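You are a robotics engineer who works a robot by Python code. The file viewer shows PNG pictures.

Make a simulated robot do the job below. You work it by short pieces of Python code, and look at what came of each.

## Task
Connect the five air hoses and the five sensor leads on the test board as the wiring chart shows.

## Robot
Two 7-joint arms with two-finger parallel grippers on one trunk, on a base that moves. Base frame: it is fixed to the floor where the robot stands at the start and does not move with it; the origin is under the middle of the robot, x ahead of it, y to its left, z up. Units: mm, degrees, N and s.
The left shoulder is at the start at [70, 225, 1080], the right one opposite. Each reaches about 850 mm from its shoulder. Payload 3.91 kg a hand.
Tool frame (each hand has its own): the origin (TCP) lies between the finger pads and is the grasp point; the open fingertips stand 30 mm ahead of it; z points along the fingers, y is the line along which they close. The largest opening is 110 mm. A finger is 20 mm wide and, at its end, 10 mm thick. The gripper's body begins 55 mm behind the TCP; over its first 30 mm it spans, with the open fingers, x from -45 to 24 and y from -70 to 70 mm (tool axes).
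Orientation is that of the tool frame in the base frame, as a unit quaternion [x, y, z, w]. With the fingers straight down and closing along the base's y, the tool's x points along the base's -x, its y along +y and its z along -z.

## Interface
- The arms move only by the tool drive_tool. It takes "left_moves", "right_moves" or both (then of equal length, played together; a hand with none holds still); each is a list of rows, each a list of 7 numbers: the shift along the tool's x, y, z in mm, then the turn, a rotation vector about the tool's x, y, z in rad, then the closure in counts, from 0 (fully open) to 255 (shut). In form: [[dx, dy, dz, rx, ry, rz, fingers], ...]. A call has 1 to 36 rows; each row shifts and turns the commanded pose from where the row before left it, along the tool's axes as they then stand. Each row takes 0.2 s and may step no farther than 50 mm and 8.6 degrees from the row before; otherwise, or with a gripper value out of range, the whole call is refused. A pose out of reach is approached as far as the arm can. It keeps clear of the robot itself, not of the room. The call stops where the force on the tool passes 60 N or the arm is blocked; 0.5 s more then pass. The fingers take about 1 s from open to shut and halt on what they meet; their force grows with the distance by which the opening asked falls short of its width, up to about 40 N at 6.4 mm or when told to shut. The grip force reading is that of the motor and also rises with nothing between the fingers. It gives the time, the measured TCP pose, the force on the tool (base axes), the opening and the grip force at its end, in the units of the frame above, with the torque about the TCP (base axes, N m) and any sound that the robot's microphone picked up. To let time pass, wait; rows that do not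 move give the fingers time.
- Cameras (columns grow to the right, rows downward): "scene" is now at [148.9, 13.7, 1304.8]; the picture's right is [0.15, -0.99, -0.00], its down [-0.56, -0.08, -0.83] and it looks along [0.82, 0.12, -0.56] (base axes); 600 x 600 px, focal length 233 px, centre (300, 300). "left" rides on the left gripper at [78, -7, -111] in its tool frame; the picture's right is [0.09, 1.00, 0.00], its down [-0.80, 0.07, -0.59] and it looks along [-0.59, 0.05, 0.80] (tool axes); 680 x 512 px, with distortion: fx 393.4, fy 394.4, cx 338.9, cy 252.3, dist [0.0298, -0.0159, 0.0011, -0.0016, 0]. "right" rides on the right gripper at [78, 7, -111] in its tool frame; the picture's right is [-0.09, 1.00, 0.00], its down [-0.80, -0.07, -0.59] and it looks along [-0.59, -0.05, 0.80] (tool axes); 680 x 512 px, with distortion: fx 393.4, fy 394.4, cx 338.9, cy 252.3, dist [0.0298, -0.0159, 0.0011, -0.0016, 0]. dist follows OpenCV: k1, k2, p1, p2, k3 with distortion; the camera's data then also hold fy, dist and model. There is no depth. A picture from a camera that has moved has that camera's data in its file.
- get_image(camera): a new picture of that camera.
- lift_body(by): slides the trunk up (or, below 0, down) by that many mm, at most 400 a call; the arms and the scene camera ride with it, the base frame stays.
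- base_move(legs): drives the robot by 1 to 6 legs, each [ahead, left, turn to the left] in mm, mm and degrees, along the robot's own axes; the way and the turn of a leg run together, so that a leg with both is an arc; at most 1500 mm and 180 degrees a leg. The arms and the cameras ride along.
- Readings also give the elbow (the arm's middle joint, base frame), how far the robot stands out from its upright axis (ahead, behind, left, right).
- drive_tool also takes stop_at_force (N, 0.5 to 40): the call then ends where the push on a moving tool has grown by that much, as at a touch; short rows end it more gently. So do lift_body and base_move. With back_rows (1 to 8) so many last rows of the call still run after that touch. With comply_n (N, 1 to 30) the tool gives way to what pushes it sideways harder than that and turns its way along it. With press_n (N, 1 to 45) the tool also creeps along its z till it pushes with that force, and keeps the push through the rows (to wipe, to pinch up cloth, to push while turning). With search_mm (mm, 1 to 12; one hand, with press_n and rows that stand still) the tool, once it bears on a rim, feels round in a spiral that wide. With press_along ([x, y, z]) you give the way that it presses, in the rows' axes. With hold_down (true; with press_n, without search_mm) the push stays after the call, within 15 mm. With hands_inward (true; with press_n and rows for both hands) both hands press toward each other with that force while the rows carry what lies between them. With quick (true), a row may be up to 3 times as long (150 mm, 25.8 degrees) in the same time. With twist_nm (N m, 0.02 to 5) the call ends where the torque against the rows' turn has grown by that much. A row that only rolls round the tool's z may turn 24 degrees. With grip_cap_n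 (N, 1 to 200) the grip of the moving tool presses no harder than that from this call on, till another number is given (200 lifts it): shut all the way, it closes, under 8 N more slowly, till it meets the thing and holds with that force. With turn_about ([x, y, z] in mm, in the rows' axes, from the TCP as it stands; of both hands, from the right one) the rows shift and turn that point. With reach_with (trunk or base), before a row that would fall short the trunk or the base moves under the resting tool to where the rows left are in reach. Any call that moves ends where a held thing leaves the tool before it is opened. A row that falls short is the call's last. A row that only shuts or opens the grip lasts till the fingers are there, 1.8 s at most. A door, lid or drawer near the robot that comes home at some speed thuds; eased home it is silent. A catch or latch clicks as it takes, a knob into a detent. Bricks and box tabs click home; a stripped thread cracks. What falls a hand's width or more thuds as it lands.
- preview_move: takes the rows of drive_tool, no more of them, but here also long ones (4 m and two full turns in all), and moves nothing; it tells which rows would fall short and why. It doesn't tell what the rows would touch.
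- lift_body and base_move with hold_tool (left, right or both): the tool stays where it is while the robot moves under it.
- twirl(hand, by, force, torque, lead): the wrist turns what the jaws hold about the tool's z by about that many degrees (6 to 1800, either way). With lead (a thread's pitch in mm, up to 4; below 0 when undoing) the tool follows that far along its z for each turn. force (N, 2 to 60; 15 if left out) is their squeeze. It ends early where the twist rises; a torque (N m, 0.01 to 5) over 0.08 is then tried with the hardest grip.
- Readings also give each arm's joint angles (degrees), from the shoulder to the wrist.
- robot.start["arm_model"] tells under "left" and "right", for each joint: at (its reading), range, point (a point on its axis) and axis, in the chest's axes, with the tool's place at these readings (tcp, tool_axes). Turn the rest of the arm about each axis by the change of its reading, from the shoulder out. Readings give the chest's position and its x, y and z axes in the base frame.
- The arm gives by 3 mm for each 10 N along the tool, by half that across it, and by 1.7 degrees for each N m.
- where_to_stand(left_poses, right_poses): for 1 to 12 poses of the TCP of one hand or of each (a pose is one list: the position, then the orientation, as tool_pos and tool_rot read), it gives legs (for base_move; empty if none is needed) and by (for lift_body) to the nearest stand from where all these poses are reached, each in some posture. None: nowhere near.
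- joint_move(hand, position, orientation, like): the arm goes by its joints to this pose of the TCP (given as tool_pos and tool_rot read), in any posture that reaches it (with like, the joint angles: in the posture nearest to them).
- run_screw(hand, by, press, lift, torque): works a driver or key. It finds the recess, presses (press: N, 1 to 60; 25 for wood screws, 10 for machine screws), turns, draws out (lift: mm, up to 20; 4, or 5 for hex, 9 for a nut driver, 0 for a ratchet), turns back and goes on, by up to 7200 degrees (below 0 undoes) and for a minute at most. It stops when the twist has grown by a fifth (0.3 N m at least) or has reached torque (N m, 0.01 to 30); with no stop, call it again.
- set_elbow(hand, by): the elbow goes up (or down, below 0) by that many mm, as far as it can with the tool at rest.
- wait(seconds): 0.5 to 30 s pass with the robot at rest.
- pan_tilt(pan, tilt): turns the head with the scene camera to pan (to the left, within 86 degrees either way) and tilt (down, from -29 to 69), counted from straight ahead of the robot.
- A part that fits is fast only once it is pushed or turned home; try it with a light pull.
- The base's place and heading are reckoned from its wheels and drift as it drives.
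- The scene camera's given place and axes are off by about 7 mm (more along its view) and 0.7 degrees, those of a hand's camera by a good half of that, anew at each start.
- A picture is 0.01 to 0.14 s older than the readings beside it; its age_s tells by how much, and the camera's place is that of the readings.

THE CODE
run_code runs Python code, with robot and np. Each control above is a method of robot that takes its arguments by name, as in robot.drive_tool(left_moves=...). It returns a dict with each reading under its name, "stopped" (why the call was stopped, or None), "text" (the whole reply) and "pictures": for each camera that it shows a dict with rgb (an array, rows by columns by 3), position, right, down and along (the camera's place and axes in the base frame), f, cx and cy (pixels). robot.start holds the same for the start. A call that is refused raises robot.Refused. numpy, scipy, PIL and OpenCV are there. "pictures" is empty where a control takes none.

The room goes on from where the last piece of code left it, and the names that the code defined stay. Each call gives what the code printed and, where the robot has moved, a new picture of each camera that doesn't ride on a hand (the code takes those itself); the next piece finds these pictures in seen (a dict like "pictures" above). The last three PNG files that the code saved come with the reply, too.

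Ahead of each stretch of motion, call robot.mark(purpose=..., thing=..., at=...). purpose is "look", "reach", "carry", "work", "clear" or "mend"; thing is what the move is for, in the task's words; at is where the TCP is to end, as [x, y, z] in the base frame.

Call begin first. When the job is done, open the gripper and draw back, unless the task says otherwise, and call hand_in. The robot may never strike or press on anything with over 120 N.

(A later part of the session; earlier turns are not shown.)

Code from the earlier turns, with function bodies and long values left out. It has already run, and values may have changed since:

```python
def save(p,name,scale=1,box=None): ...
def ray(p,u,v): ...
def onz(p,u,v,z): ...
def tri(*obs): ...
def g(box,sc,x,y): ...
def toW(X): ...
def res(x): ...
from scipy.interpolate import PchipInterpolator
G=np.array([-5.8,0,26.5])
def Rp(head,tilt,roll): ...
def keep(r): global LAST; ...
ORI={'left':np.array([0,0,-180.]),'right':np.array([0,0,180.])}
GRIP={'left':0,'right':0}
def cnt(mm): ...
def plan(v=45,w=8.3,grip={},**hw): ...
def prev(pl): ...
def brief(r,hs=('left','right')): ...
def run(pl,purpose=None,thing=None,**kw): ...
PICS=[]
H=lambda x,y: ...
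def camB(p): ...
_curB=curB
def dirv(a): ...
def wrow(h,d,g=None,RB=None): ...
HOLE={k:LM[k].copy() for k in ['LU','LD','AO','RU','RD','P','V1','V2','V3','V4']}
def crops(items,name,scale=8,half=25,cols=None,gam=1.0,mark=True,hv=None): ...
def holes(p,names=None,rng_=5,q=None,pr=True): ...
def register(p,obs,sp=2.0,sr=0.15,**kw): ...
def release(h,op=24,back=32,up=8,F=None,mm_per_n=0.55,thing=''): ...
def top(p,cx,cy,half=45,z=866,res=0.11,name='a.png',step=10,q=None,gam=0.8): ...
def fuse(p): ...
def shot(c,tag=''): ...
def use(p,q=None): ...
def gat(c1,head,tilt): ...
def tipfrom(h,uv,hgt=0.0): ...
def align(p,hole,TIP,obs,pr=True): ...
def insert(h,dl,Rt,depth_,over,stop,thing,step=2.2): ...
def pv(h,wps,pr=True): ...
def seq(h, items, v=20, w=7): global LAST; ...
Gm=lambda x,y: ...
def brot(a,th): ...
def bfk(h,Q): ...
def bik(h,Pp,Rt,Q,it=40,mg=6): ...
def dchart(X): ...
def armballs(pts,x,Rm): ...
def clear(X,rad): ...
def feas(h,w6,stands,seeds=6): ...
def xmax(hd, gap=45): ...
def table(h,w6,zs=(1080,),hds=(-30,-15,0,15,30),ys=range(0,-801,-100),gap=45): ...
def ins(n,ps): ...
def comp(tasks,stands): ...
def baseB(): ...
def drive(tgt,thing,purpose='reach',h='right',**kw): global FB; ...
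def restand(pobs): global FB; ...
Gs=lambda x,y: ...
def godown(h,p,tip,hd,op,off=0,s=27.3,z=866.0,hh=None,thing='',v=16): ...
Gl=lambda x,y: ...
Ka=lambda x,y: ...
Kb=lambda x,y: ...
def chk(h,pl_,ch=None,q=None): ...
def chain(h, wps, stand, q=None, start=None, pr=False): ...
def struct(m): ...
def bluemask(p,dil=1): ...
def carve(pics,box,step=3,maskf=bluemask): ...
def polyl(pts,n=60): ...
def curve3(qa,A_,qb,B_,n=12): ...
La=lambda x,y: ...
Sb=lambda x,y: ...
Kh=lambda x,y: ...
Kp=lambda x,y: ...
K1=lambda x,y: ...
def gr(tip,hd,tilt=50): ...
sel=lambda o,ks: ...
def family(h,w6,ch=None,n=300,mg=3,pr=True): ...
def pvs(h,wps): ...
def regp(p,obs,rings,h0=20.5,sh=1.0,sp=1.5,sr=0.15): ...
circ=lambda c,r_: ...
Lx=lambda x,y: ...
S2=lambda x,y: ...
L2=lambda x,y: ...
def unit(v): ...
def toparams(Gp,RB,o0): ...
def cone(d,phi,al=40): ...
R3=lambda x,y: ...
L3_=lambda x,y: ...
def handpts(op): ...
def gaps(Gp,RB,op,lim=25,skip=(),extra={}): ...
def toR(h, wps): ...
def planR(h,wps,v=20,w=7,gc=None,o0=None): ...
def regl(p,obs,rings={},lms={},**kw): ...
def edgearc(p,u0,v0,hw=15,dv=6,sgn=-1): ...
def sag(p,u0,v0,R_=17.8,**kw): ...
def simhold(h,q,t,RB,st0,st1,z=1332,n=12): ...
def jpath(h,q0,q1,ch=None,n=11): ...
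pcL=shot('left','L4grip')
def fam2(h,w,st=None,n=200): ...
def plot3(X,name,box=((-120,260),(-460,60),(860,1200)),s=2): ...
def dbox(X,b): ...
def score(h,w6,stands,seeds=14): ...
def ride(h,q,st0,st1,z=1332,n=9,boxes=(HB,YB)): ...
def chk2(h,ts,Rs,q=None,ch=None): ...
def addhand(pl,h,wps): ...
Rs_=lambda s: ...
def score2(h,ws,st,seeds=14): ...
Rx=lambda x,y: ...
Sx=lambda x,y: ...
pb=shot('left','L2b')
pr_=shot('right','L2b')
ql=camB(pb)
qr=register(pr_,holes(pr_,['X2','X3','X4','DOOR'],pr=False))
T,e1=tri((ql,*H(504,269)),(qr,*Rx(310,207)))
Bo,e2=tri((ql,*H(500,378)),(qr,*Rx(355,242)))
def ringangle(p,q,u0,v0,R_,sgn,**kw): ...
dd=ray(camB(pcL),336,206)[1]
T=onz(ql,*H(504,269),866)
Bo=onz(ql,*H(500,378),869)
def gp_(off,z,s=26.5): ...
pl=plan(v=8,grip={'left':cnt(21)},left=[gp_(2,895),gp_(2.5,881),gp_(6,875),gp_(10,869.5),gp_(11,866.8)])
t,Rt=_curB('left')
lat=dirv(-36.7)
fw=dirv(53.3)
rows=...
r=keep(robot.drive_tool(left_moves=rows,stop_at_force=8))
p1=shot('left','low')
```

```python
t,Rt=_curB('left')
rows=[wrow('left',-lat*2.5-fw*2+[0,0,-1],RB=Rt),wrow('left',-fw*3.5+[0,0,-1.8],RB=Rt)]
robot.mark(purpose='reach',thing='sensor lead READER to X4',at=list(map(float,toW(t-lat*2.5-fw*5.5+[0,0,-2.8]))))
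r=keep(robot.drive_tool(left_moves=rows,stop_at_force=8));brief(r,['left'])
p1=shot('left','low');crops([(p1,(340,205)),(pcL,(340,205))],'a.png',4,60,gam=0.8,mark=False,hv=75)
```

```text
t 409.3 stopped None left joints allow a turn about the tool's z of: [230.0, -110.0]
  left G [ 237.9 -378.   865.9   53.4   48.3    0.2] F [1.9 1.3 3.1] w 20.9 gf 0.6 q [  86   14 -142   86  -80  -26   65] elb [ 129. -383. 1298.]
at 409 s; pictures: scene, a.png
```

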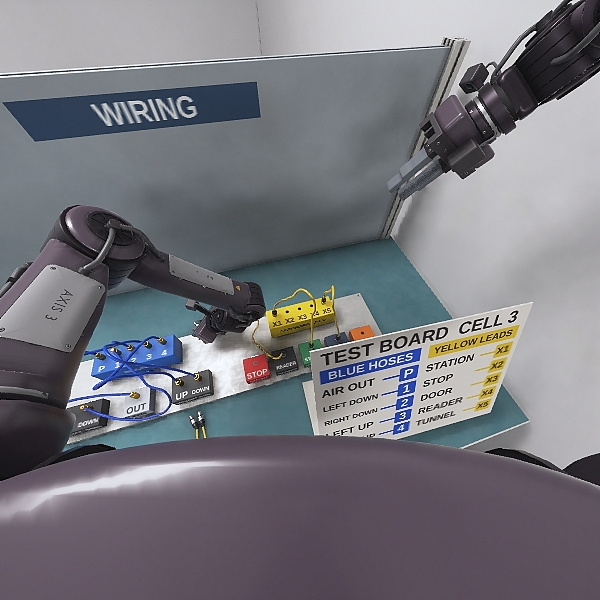

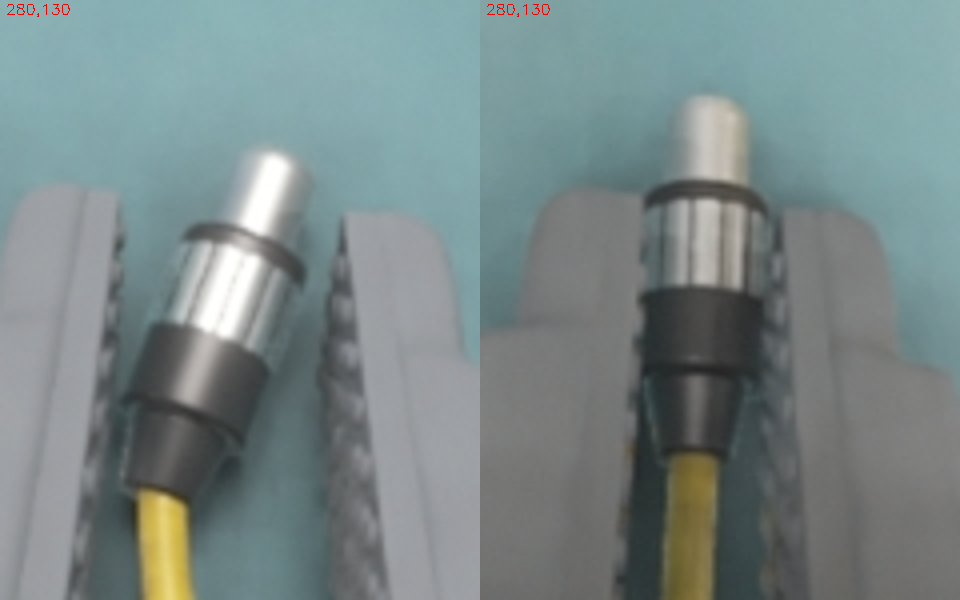

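```python
t,Rt=_curB('left')
r=keep(robot.drive_tool(left_moves=[wrow('left',-fw*2.2+[0,0,1.2],RB=Rt),[0,0,0,0,0,0,255]]));GRIP['left']=255;brief(r,['left'])
p2=shot('left','grip');crops([(p2,(340,205)),(pcL,(340,205))],'a.png',6,35,gam=0.7,mark=False,hv=62)
```

```text
t 410.5 stopped None left joints allow a turn about the tool's z of: [230.0, -110.0]
  left G [ 237.1 -380.5  865.5   53.4   48.3    0.2] F [-0.1  0.  -0.7] w 12.1 gf 39.7 q [  86   13 -141   86  -80  -26   66] elb [ 125. -383. 1298.]
at 411 s; pictures: scene, a.png
```

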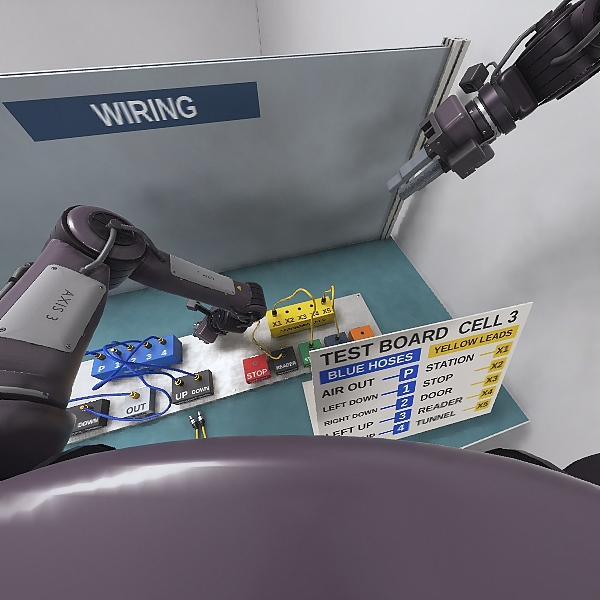

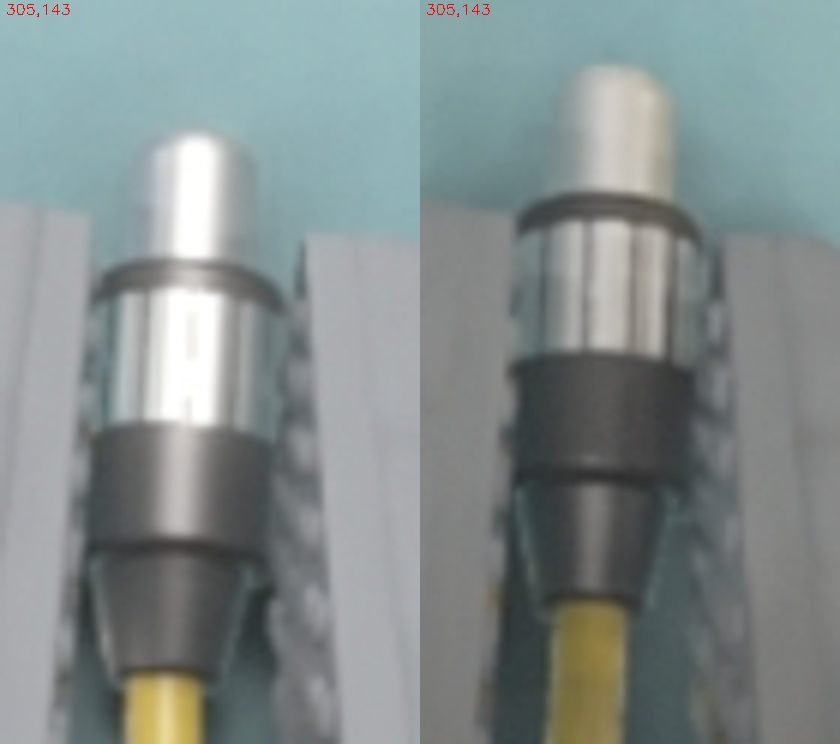

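```python
ps=shot('scene','arch');pr_=shot('right','arch');save(pr_,'a.png',4,box=(270,80,490,270));save(ps,'b.png',9,box=(255,275,355,365))
pF=[p for p in PICS if p['tag']=='F' and p['cam']=='scene'][-1];save(pF,'c.png',9,box=(320,220,420,310))
```

```text
at 411 s; pictures: a.png, b.png, c.png
```

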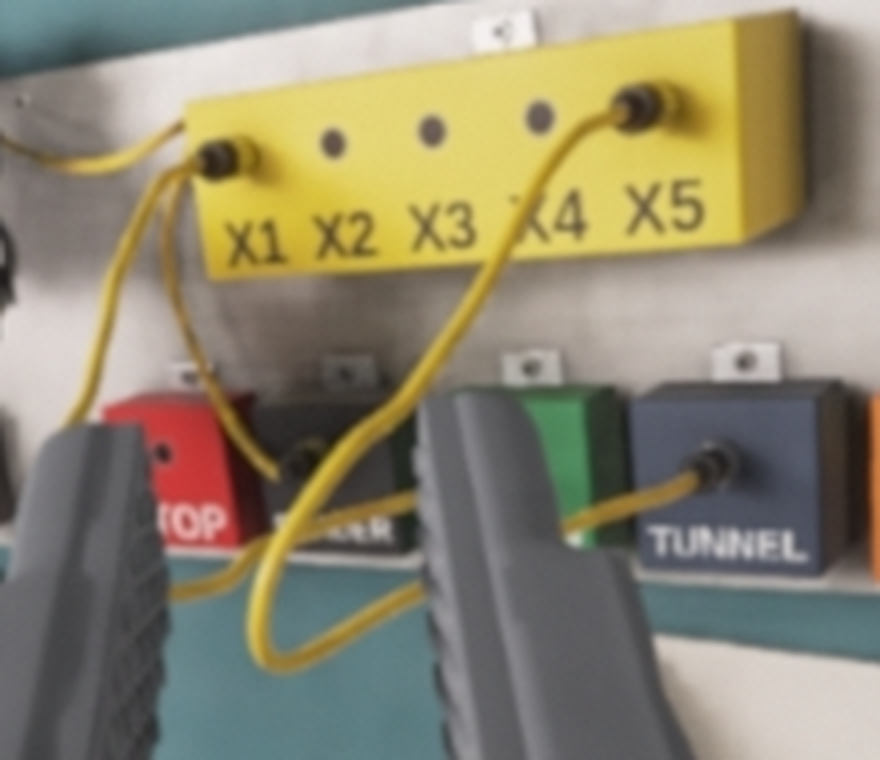

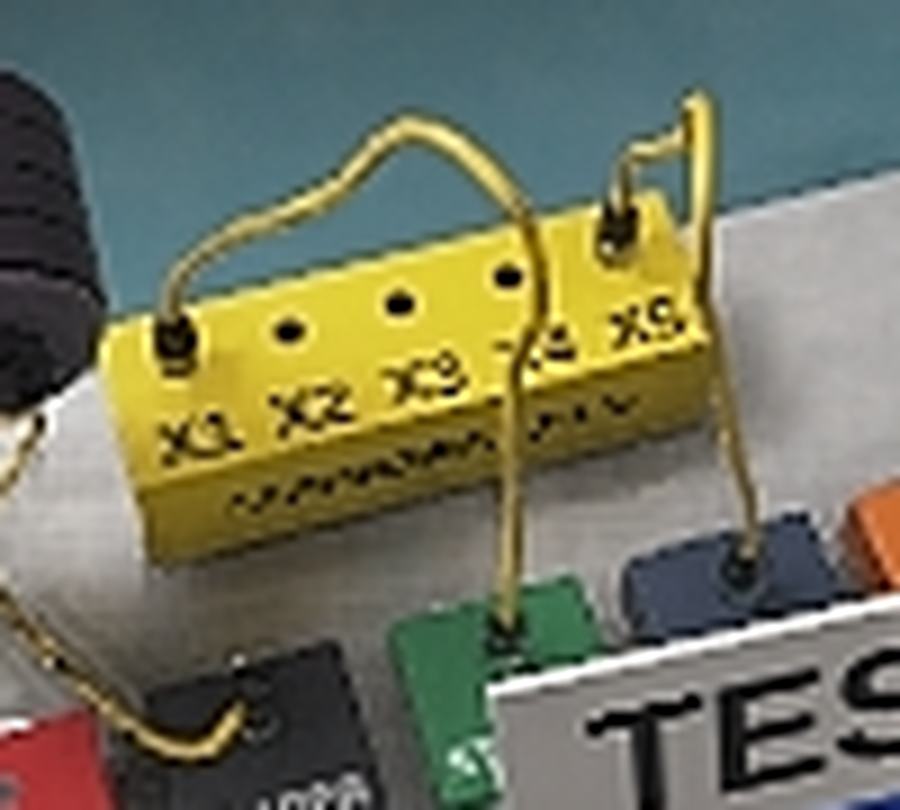

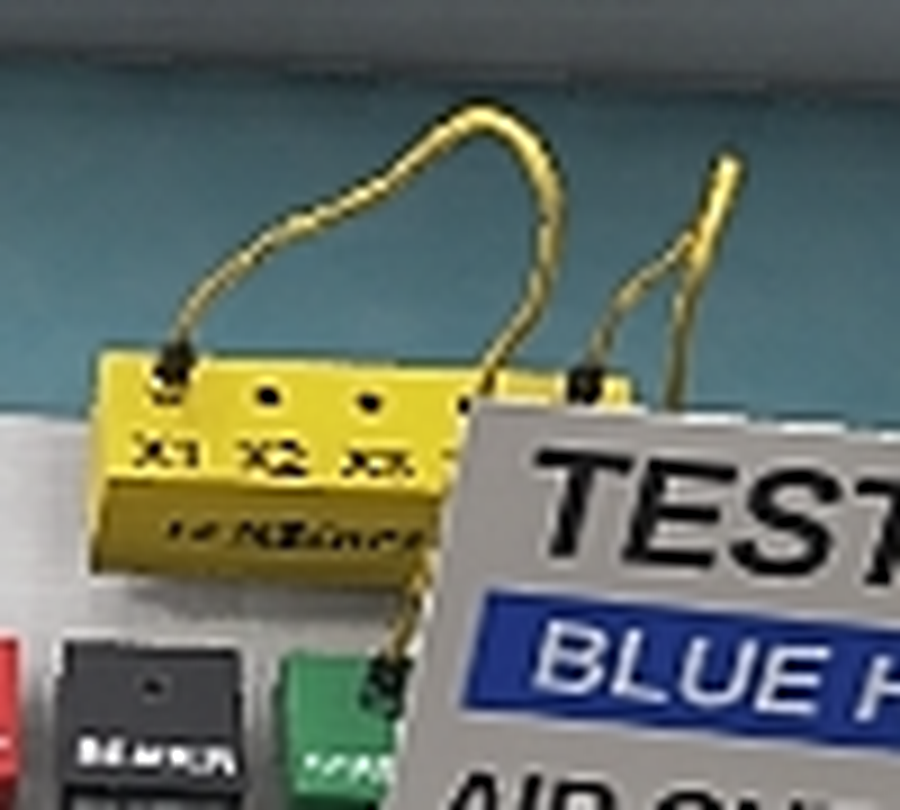

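```python
qs=register(ps,holes(ps,['X2','X3','X4'],pr=False),pr=False);qr=register(pr_,holes(pr_,['X2','X3','X4','STOP','DOOR'],pr=False),pr=False);qF=register(pF,holes(pF,['X2','X3','STOP','READER'],pr=False),pr=False)
Sa=lambda x,y:g((255,275),9,x,y);Ra=lambda x,y:g((270,80),4,x,y);Fa=lambda x,y:g((320,220),9,x,y)
def match(qa,A_,qb,B_,n=8):
    Bp=polyl(B_,200);out=[]
    for a in polyl(A_,n):
        rs=[tri((qa,*a),(qb,*b)) for b in Bp];i=int(np.argmin([x[1][0] for x in rs]));out.append(rs[i][0]);print(rs[i][0].round(0),rs[i][1][0],end=' ')
    print();return np.array(out)
A1=match(qr,[Ra(190,165),Ra(150,200),Ra(115,280),Ra(95,375),Ra(75,420)],qs,[Sa(172,310),Sa(185,270),Sa(240,225),Sa(320,195),Sa(365,155),Sa(405,125)],5)
print(tri((qs,*Sa(405,125)),(qF,*Fa(480,112))))
A2=match(qr,[Ra(175,592),Ra(225,580),Ra(262,547),Ra(345,515),Ra(412,500)],qs,[Sa(440,135),Sa(500,185),Sa(535,250),Sa(540,320),Sa(518,370),Sa(512,500),Sa(508,610)],5)
A3=match(qr,[Ra(610,112),Ra(555,155),Ra(490,275),Ra(410,400),Ra(320,485),Ra(262,590),Ra(258,640)],qs,[Sa(620,195),Sa(632,155),Sa(680,140),Sa(695,100)],6)
print(tri((qs,*Sa(697,97)),(qF,*Fa(730,158))))
```

```text
[ 172. -614.  965.] 0.0 [ 160. -616.  997.] 0.0 [ 146. -637. 1040.] 0.0 [ 131. -650. 1067.] 0.0 [ 120. -666. 1099.] 0.0 
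(array([ 108.09, -670.82, 1121.09]), [1.1, 1.1])
[  75. -693. 1103.] 0.1 [  73. -694. 1078.] 0.0 [  72. -690. 1045.] 0.0 [  68. -689. 1011.] 0.0 [  61. -688.  971.] 0.0 
[ 172. -762.  965.] 0.0 [ 153. -753. 1002.] 0.0 [ 132. -755. 1049.] 0.0 [ 113. -747. 1078.] 0.3 [  96. -737. 1104.] 0.0 [  77. -732. 1127.] 5.1 
(array([ 100.63, -742.57, 1114.74]), [0.4, 0.4])
at 411 s; pictures: none, as the robot has not moved
```

```python
def dens(P_,n=40):
    P_=np.array(P_,float);s=np.r_[0,np.cumsum(np.linalg.norm(np.diff(P_,axis=0),axis=1))];return PchipInterpolator(s,P_)(np.linspace(0,s[-1],n))
AR1=dens([*A1,[100,-677,1122],*A2,[57,-687,931]]);AR2=dens([*A3[:5],[80,-738,1116],[62,-750,1080],[58,-762,1000],[57,-767,931]])
def Rv(az,pitch):
    # camera azimuth az; pitch +50 = table grasp, 0 = tool vertical, -40 = plug upright
    return Rp(az,pitch,0)
hovG=HOLE['X4']+[0,0,33]
W=[([232,-388,905],Rv(52,44)),([175,-470,985],Rv(32,20)),([65,-570,1040],Rv(5,0)),([36,-650,1062],Rv(0,-3)),([42,-711,1072],Rv(0,-5)),([115,-712,1078],Rv(0,-10)),([182,-718,1055],Rv(12,-26)),([180,-723,1000],Rv(28,-38)),(hovG,Rv(32,-40))]
print(np.abs(Rv(32,-40)-Rp(-148,40,-180)).max())
pl=planR('left',W,v=30,w=8,o0=[-148,40,-180]);prev(pl);lg=chk2('left',pl['left']['ts'],pl['left']['Rs'])
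for (t,Rm),l in zip(zip(pl['left']['ts'],pl['left']['Rs'].as_matrix()),lg): print((t+Rm@G).round(0),l[0].round(0),gaps(t+Rm@G,Rm,13,lim=22,extra=dict(a1=AR1,a2=AR2)))
```

```text
1.1102230246251565e-16
26 rows; every row is in reach
left chart 29 hoses 17 err 0 qmin [  85.   -4. -140.   47.  -82.  -27.   -2.] qmax [ 113.   35. -108.  124.  -61.   61.   64.] end [  86.    5. -115.   48.  -61.   53.   10.]
[ 237. -380.  866.] [  85.   13. -140.   85.  -81.  -27.   64.] f+1/table 0 f-1/table 0 f-1/board 2 body/board 17 f+1/board 20
[ 236. -382.  880.] [  88.   16. -139.   89.  -82.  -27.   64.] f-1/board 12 f+1/table 14 f-1/table 15
[ 231. -389.  908.] [  93.   20. -136.   96.  -82.  -26.   62.] 
[ 222. -404.  932.] [  99.   25. -134.  104.  -80.  -24.   55.] 
[ 209. -424.  952.] [ 103.   29. -131.  110.  -78.  -22.   50.] 
[ 193. -446.  968.] [ 105.   32. -128.  114.  -76.  -18.   45.] 
[ 176. -468.  984.] [ 108.   35. -125.  117.  -74.  -14.   40.] 
[ 156. -488.  998.] [ 109.   35. -123.  120.  -74.  -10.   35.] 
[ 133. -506. 1009.] [ 110.   35. -120.  122.  -73.   -5.   32.] 
[ 109. -524. 1019.] [ 111.   34. -118.  124.  -73.   -1.   30.] 
[  87. -543. 1029.] [ 111.   32. -115.  124.  -72.    4.   28.] 
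[  68. -565. 1038.] [ 111.   29. -113.  123.  -70.    8.   25.] 
[  54. -591. 1047.] [ 112.   25. -111.  121.  -70.   12.   25.] body/a1 20
[  42. -617. 1054.] [ 112.   20. -109.  118.  -70.   14.   27.] body/a1 18
[  36. -645. 1061.] [ 112.   15. -108.  114.  -69.   17.   26.] 
[  37. -675. 1066.] [ 112.   10. -108.  108.  -69.   20.   25.] f+1/a1 16
[  40. -704. 1070.] [ 112.    5. -108.  101.  -68.   23.   24.] f-1/a1 14 f+1/a2 17 f+1/a1 20
[  63. -711. 1075.] [ 113.    4. -110.   95.  -68.   28.   18.] f-1/a1 -1 f+1/a2 3 f+1/a1 21
[  92. -712. 1077.] [ 113.    4. -112.   89.  -68.   32.   13.] f+1/a2 3 f-1/a1 5
[ 120. -712. 1078.] [ 112.    3. -115.   81.  -68.   37.    7.] f+1/a2 14 f-1/a1 19
[ 148. -714. 1074.] [ 110.    1. -119.   71.  -68.   44.    2.] 
[ 173. -716. 1065.] [ 107.   -2. -124.   59.  -69.   53.   -2.] 
[ 182. -719. 1051.] [ 103.   -4. -127.   51.  -68.   61.   -2.] 
[ 182. -720. 1032.] [  98.   -1. -124.   49.  -66.   60.    2.] 
[ 180. -722. 1007.] [  93.    1. -120.   48.  -64.   59.    6.] 
[ 175. -725.  979.] [  88.    4. -117.   47.  -62.   55.    9.] f+1/a2 19
[ 171. -725.  965.] [  86.    5. -115.   48.  -61.   53.   10.] body/a1 15 f+1/plugX5 16 f+1/a2 18 f+1/yel 20 f-1/yel 20
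at 411 s; pictures: scene
```

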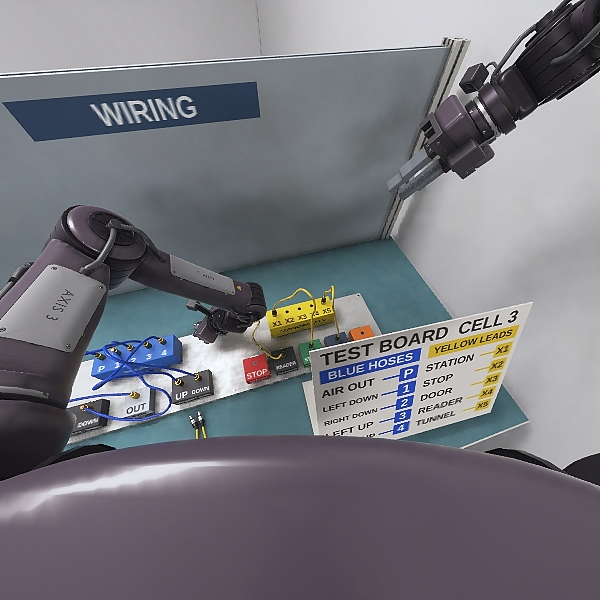

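```python
W=[([232,-388,905],Rv(52,44)),([175,-470,985],Rv(32,20)),([65,-570,1050],Rv(5,0)),([36,-650,1085],Rv(0,-3)),([45,-712,1095],Rv(0,-5))]
W2=[([115,-714,1098],Rv(0,-10)),([182,-718,1065],Rv(12,-26)),([180,-723,1000],Rv(28,-38)),(hovG,Rv(32,-40))]
pl=planR('left',W,v=28,w=8,o0=[0,-5,0]);r=run(pl,'carry','sensor lead READER to X4')
ps=shot('scene','c');save(ps,'a.png',5,box=(190,230,390,410));pr_=shot('right','c');save(pr_,'b.png',2,box=(100,40,600,320));pa=shot('left','c');save(pa,'c.png',1.3)
```

```text
t 414.9 stopped None left joints allow a turn about the tool's z of: [220.0, -150.0]
  left G [  44.5 -711.6 1095.8    1.8   -5.3    1.8] F [-0.1 -0.4 -0.4] w 12.1 gf 39.8 q [ 115    5 -106  100  -70   27   23] elb [  92. -422. 1454.]
at 415 s; pictures: scene, a.png, b.png, c.png
```

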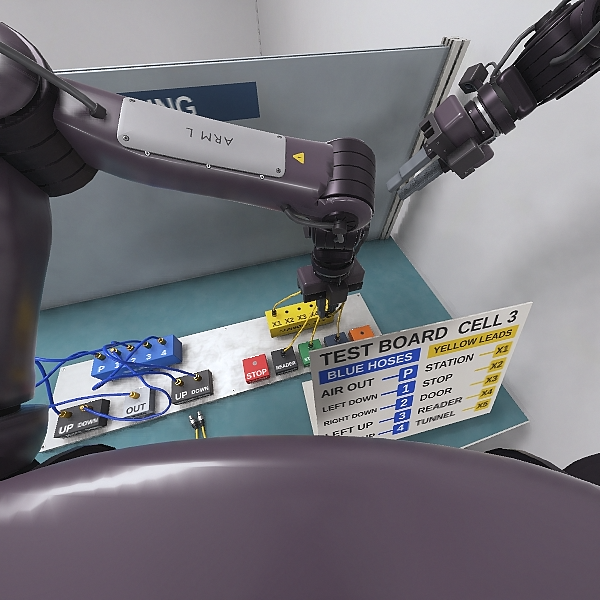

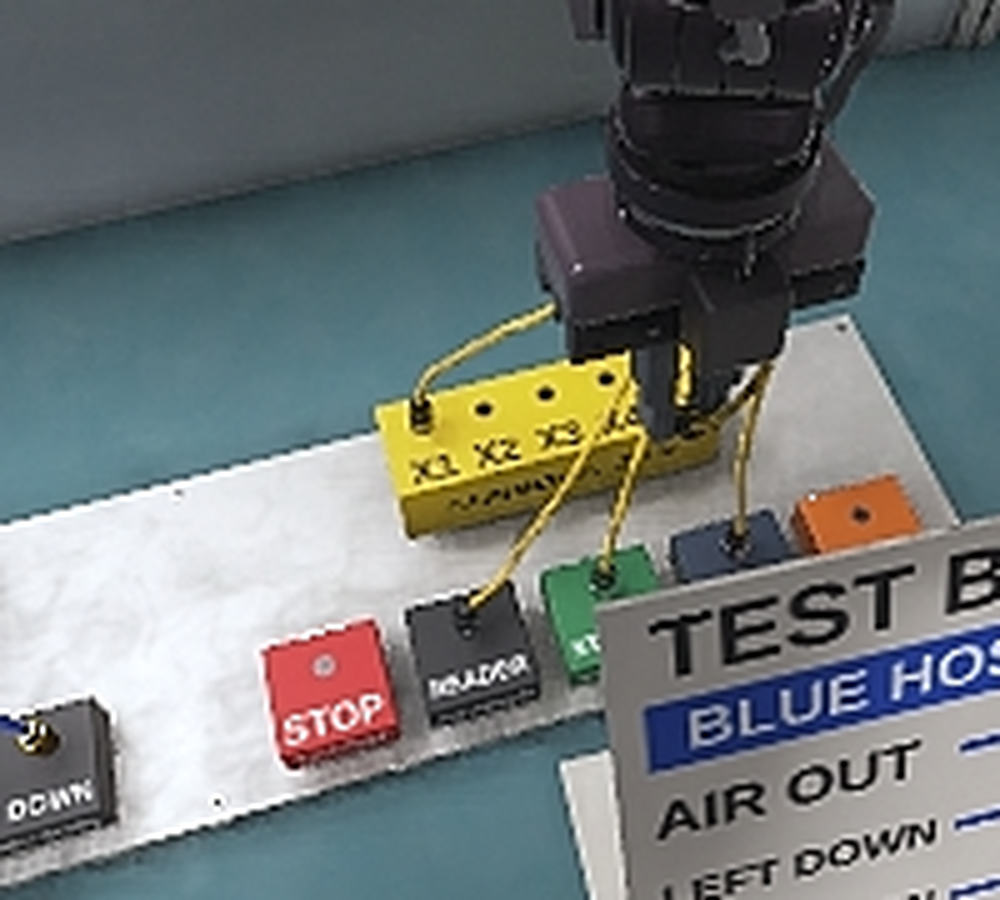

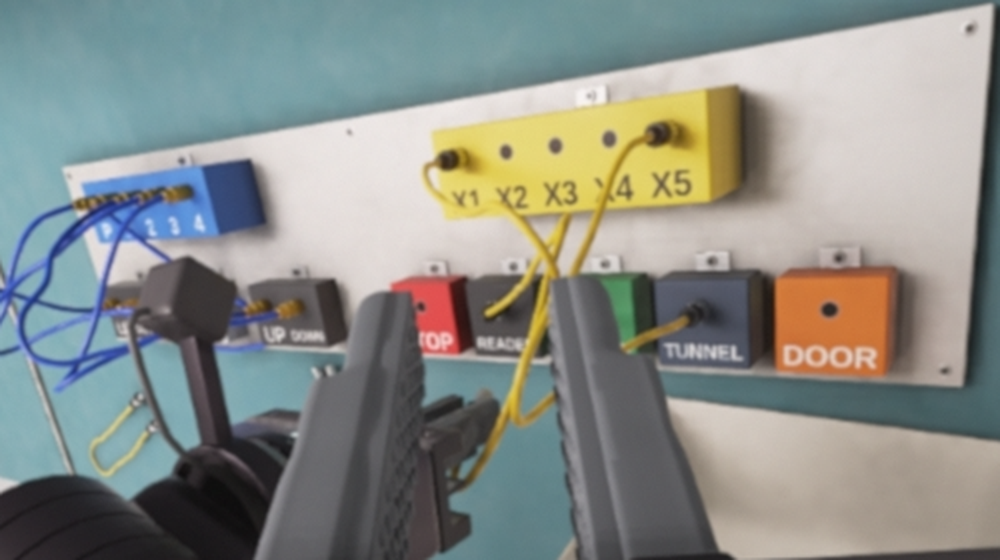

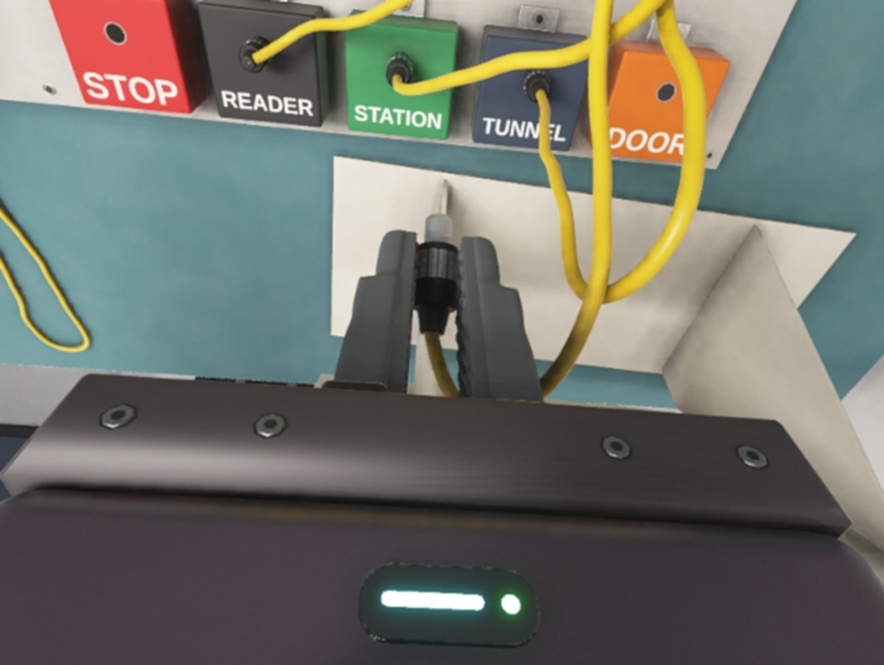

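```python
import inspect
ps=shot('scene','s');pl_=shot('left','l');pr_=shot('right','r')
from PIL import Image
Image.fromarray(ps['rgb']).resize((1200,1200),Image.LANCZOS).save('a.png')
Image.fromarray(pl_['rgb']).resize((1360,1024),Image.LANCZOS).save('b.png')
Image.fromarray(pr_['rgb']).resize((1360,1024),Image.LANCZOS).save('c.png')
```

```text
at 415 s; pictures: a.png, b.png, c.png
```

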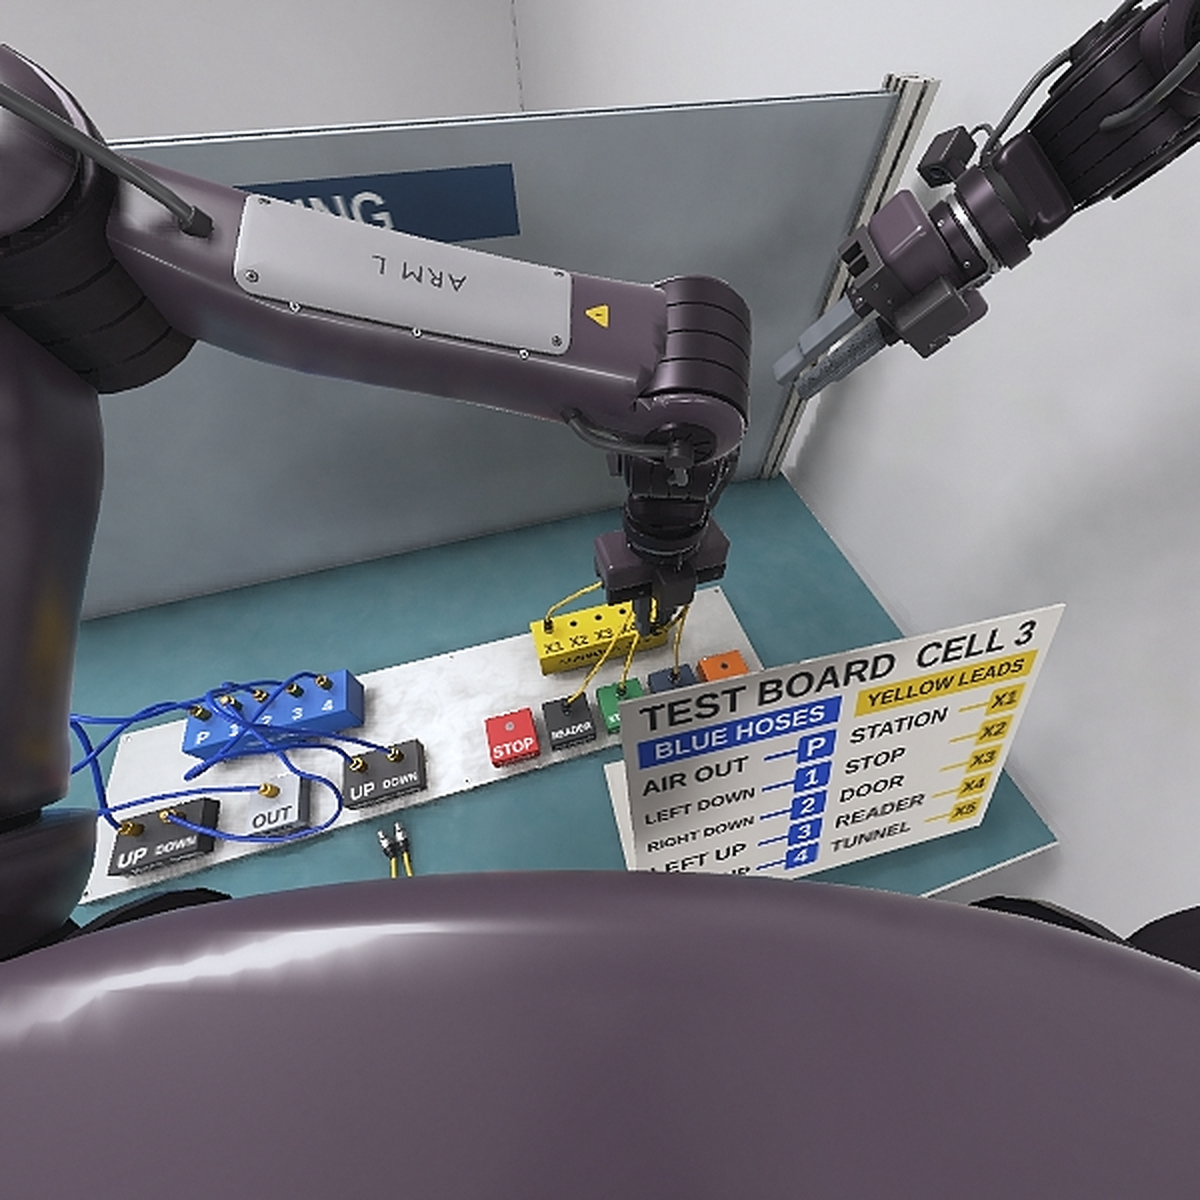

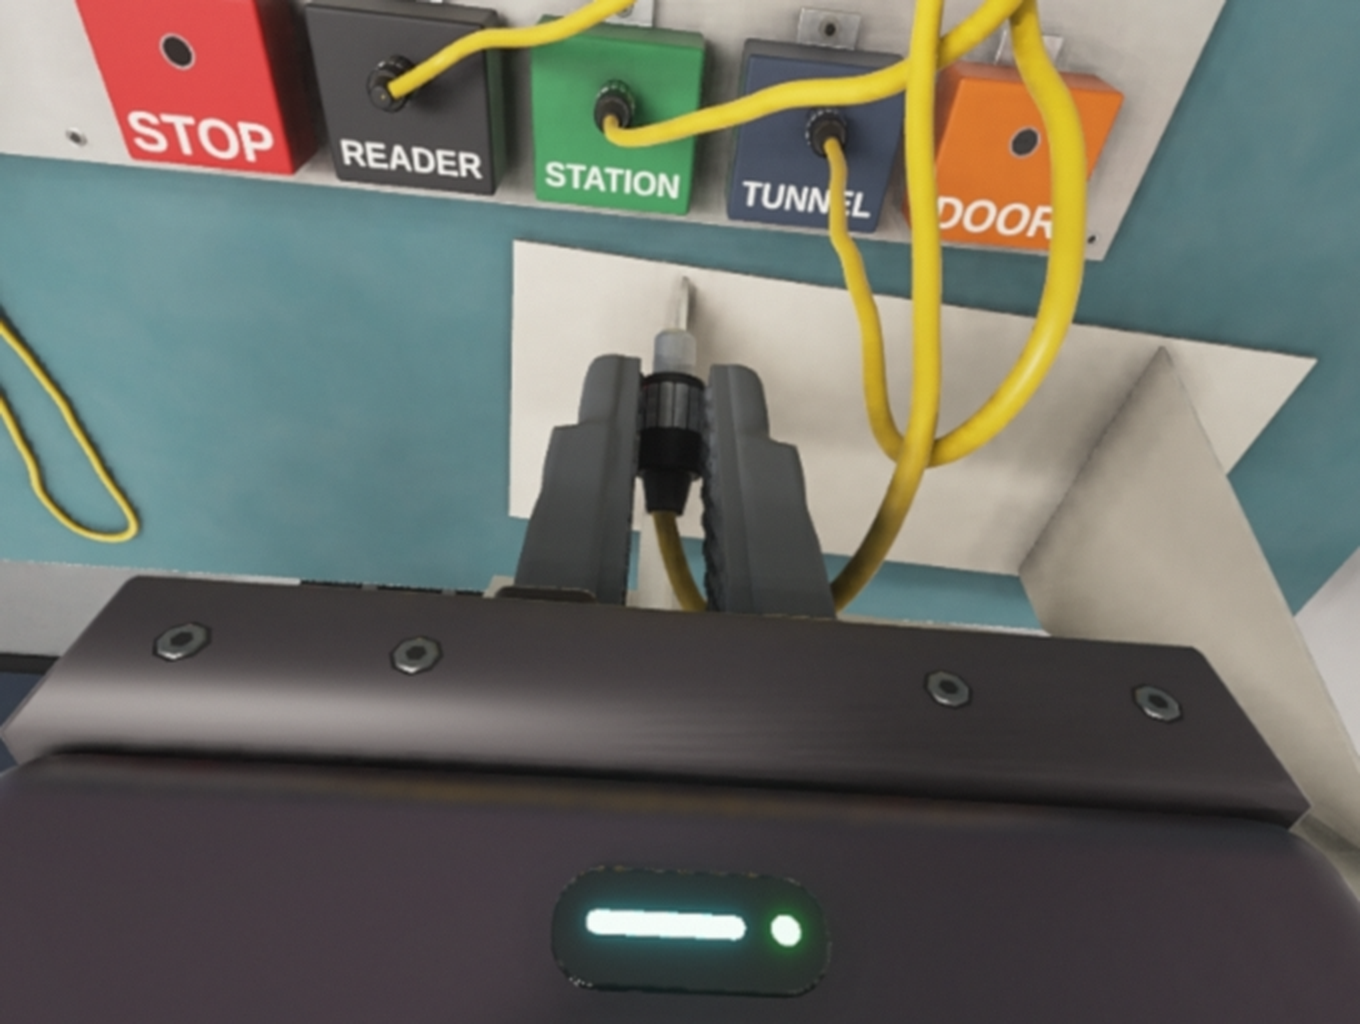

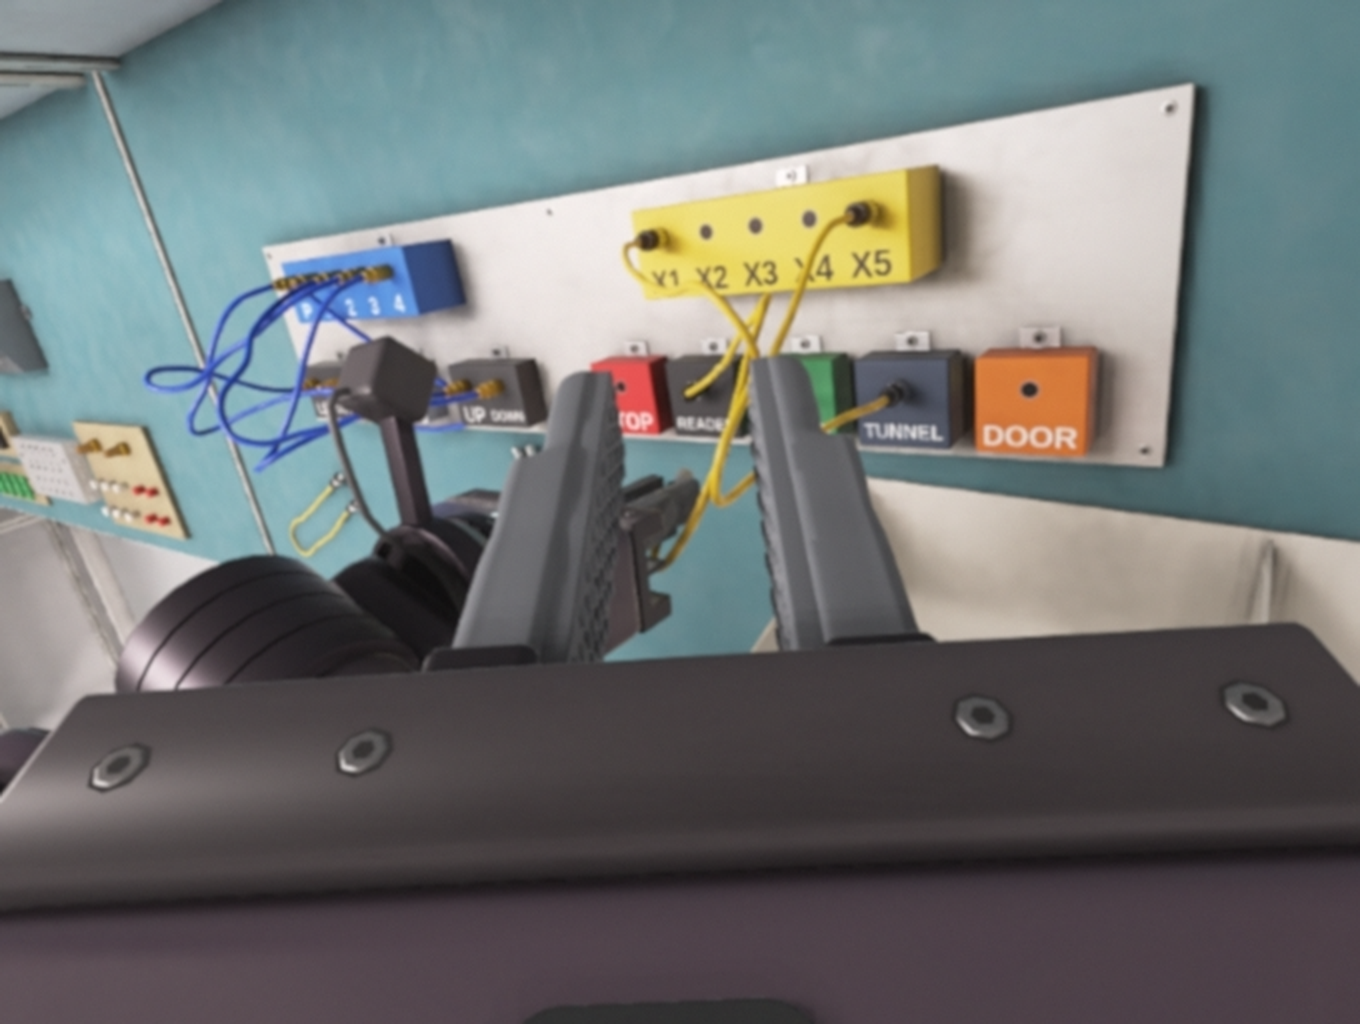

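```python
crops([(pr_,(365,190))],'a.png',7,85,gam=0.9,mark=False,hv=105)
crops([(ps,(315,322))],'b.png',12,55,gam=0.9,mark=False,hv=45)
crops([(pl_,(420,60))],'c.png',5,140,gam=0.9,mark=False,hv=60)
```

```text
at 415 s; pictures: a.png, b.png, c.png
```

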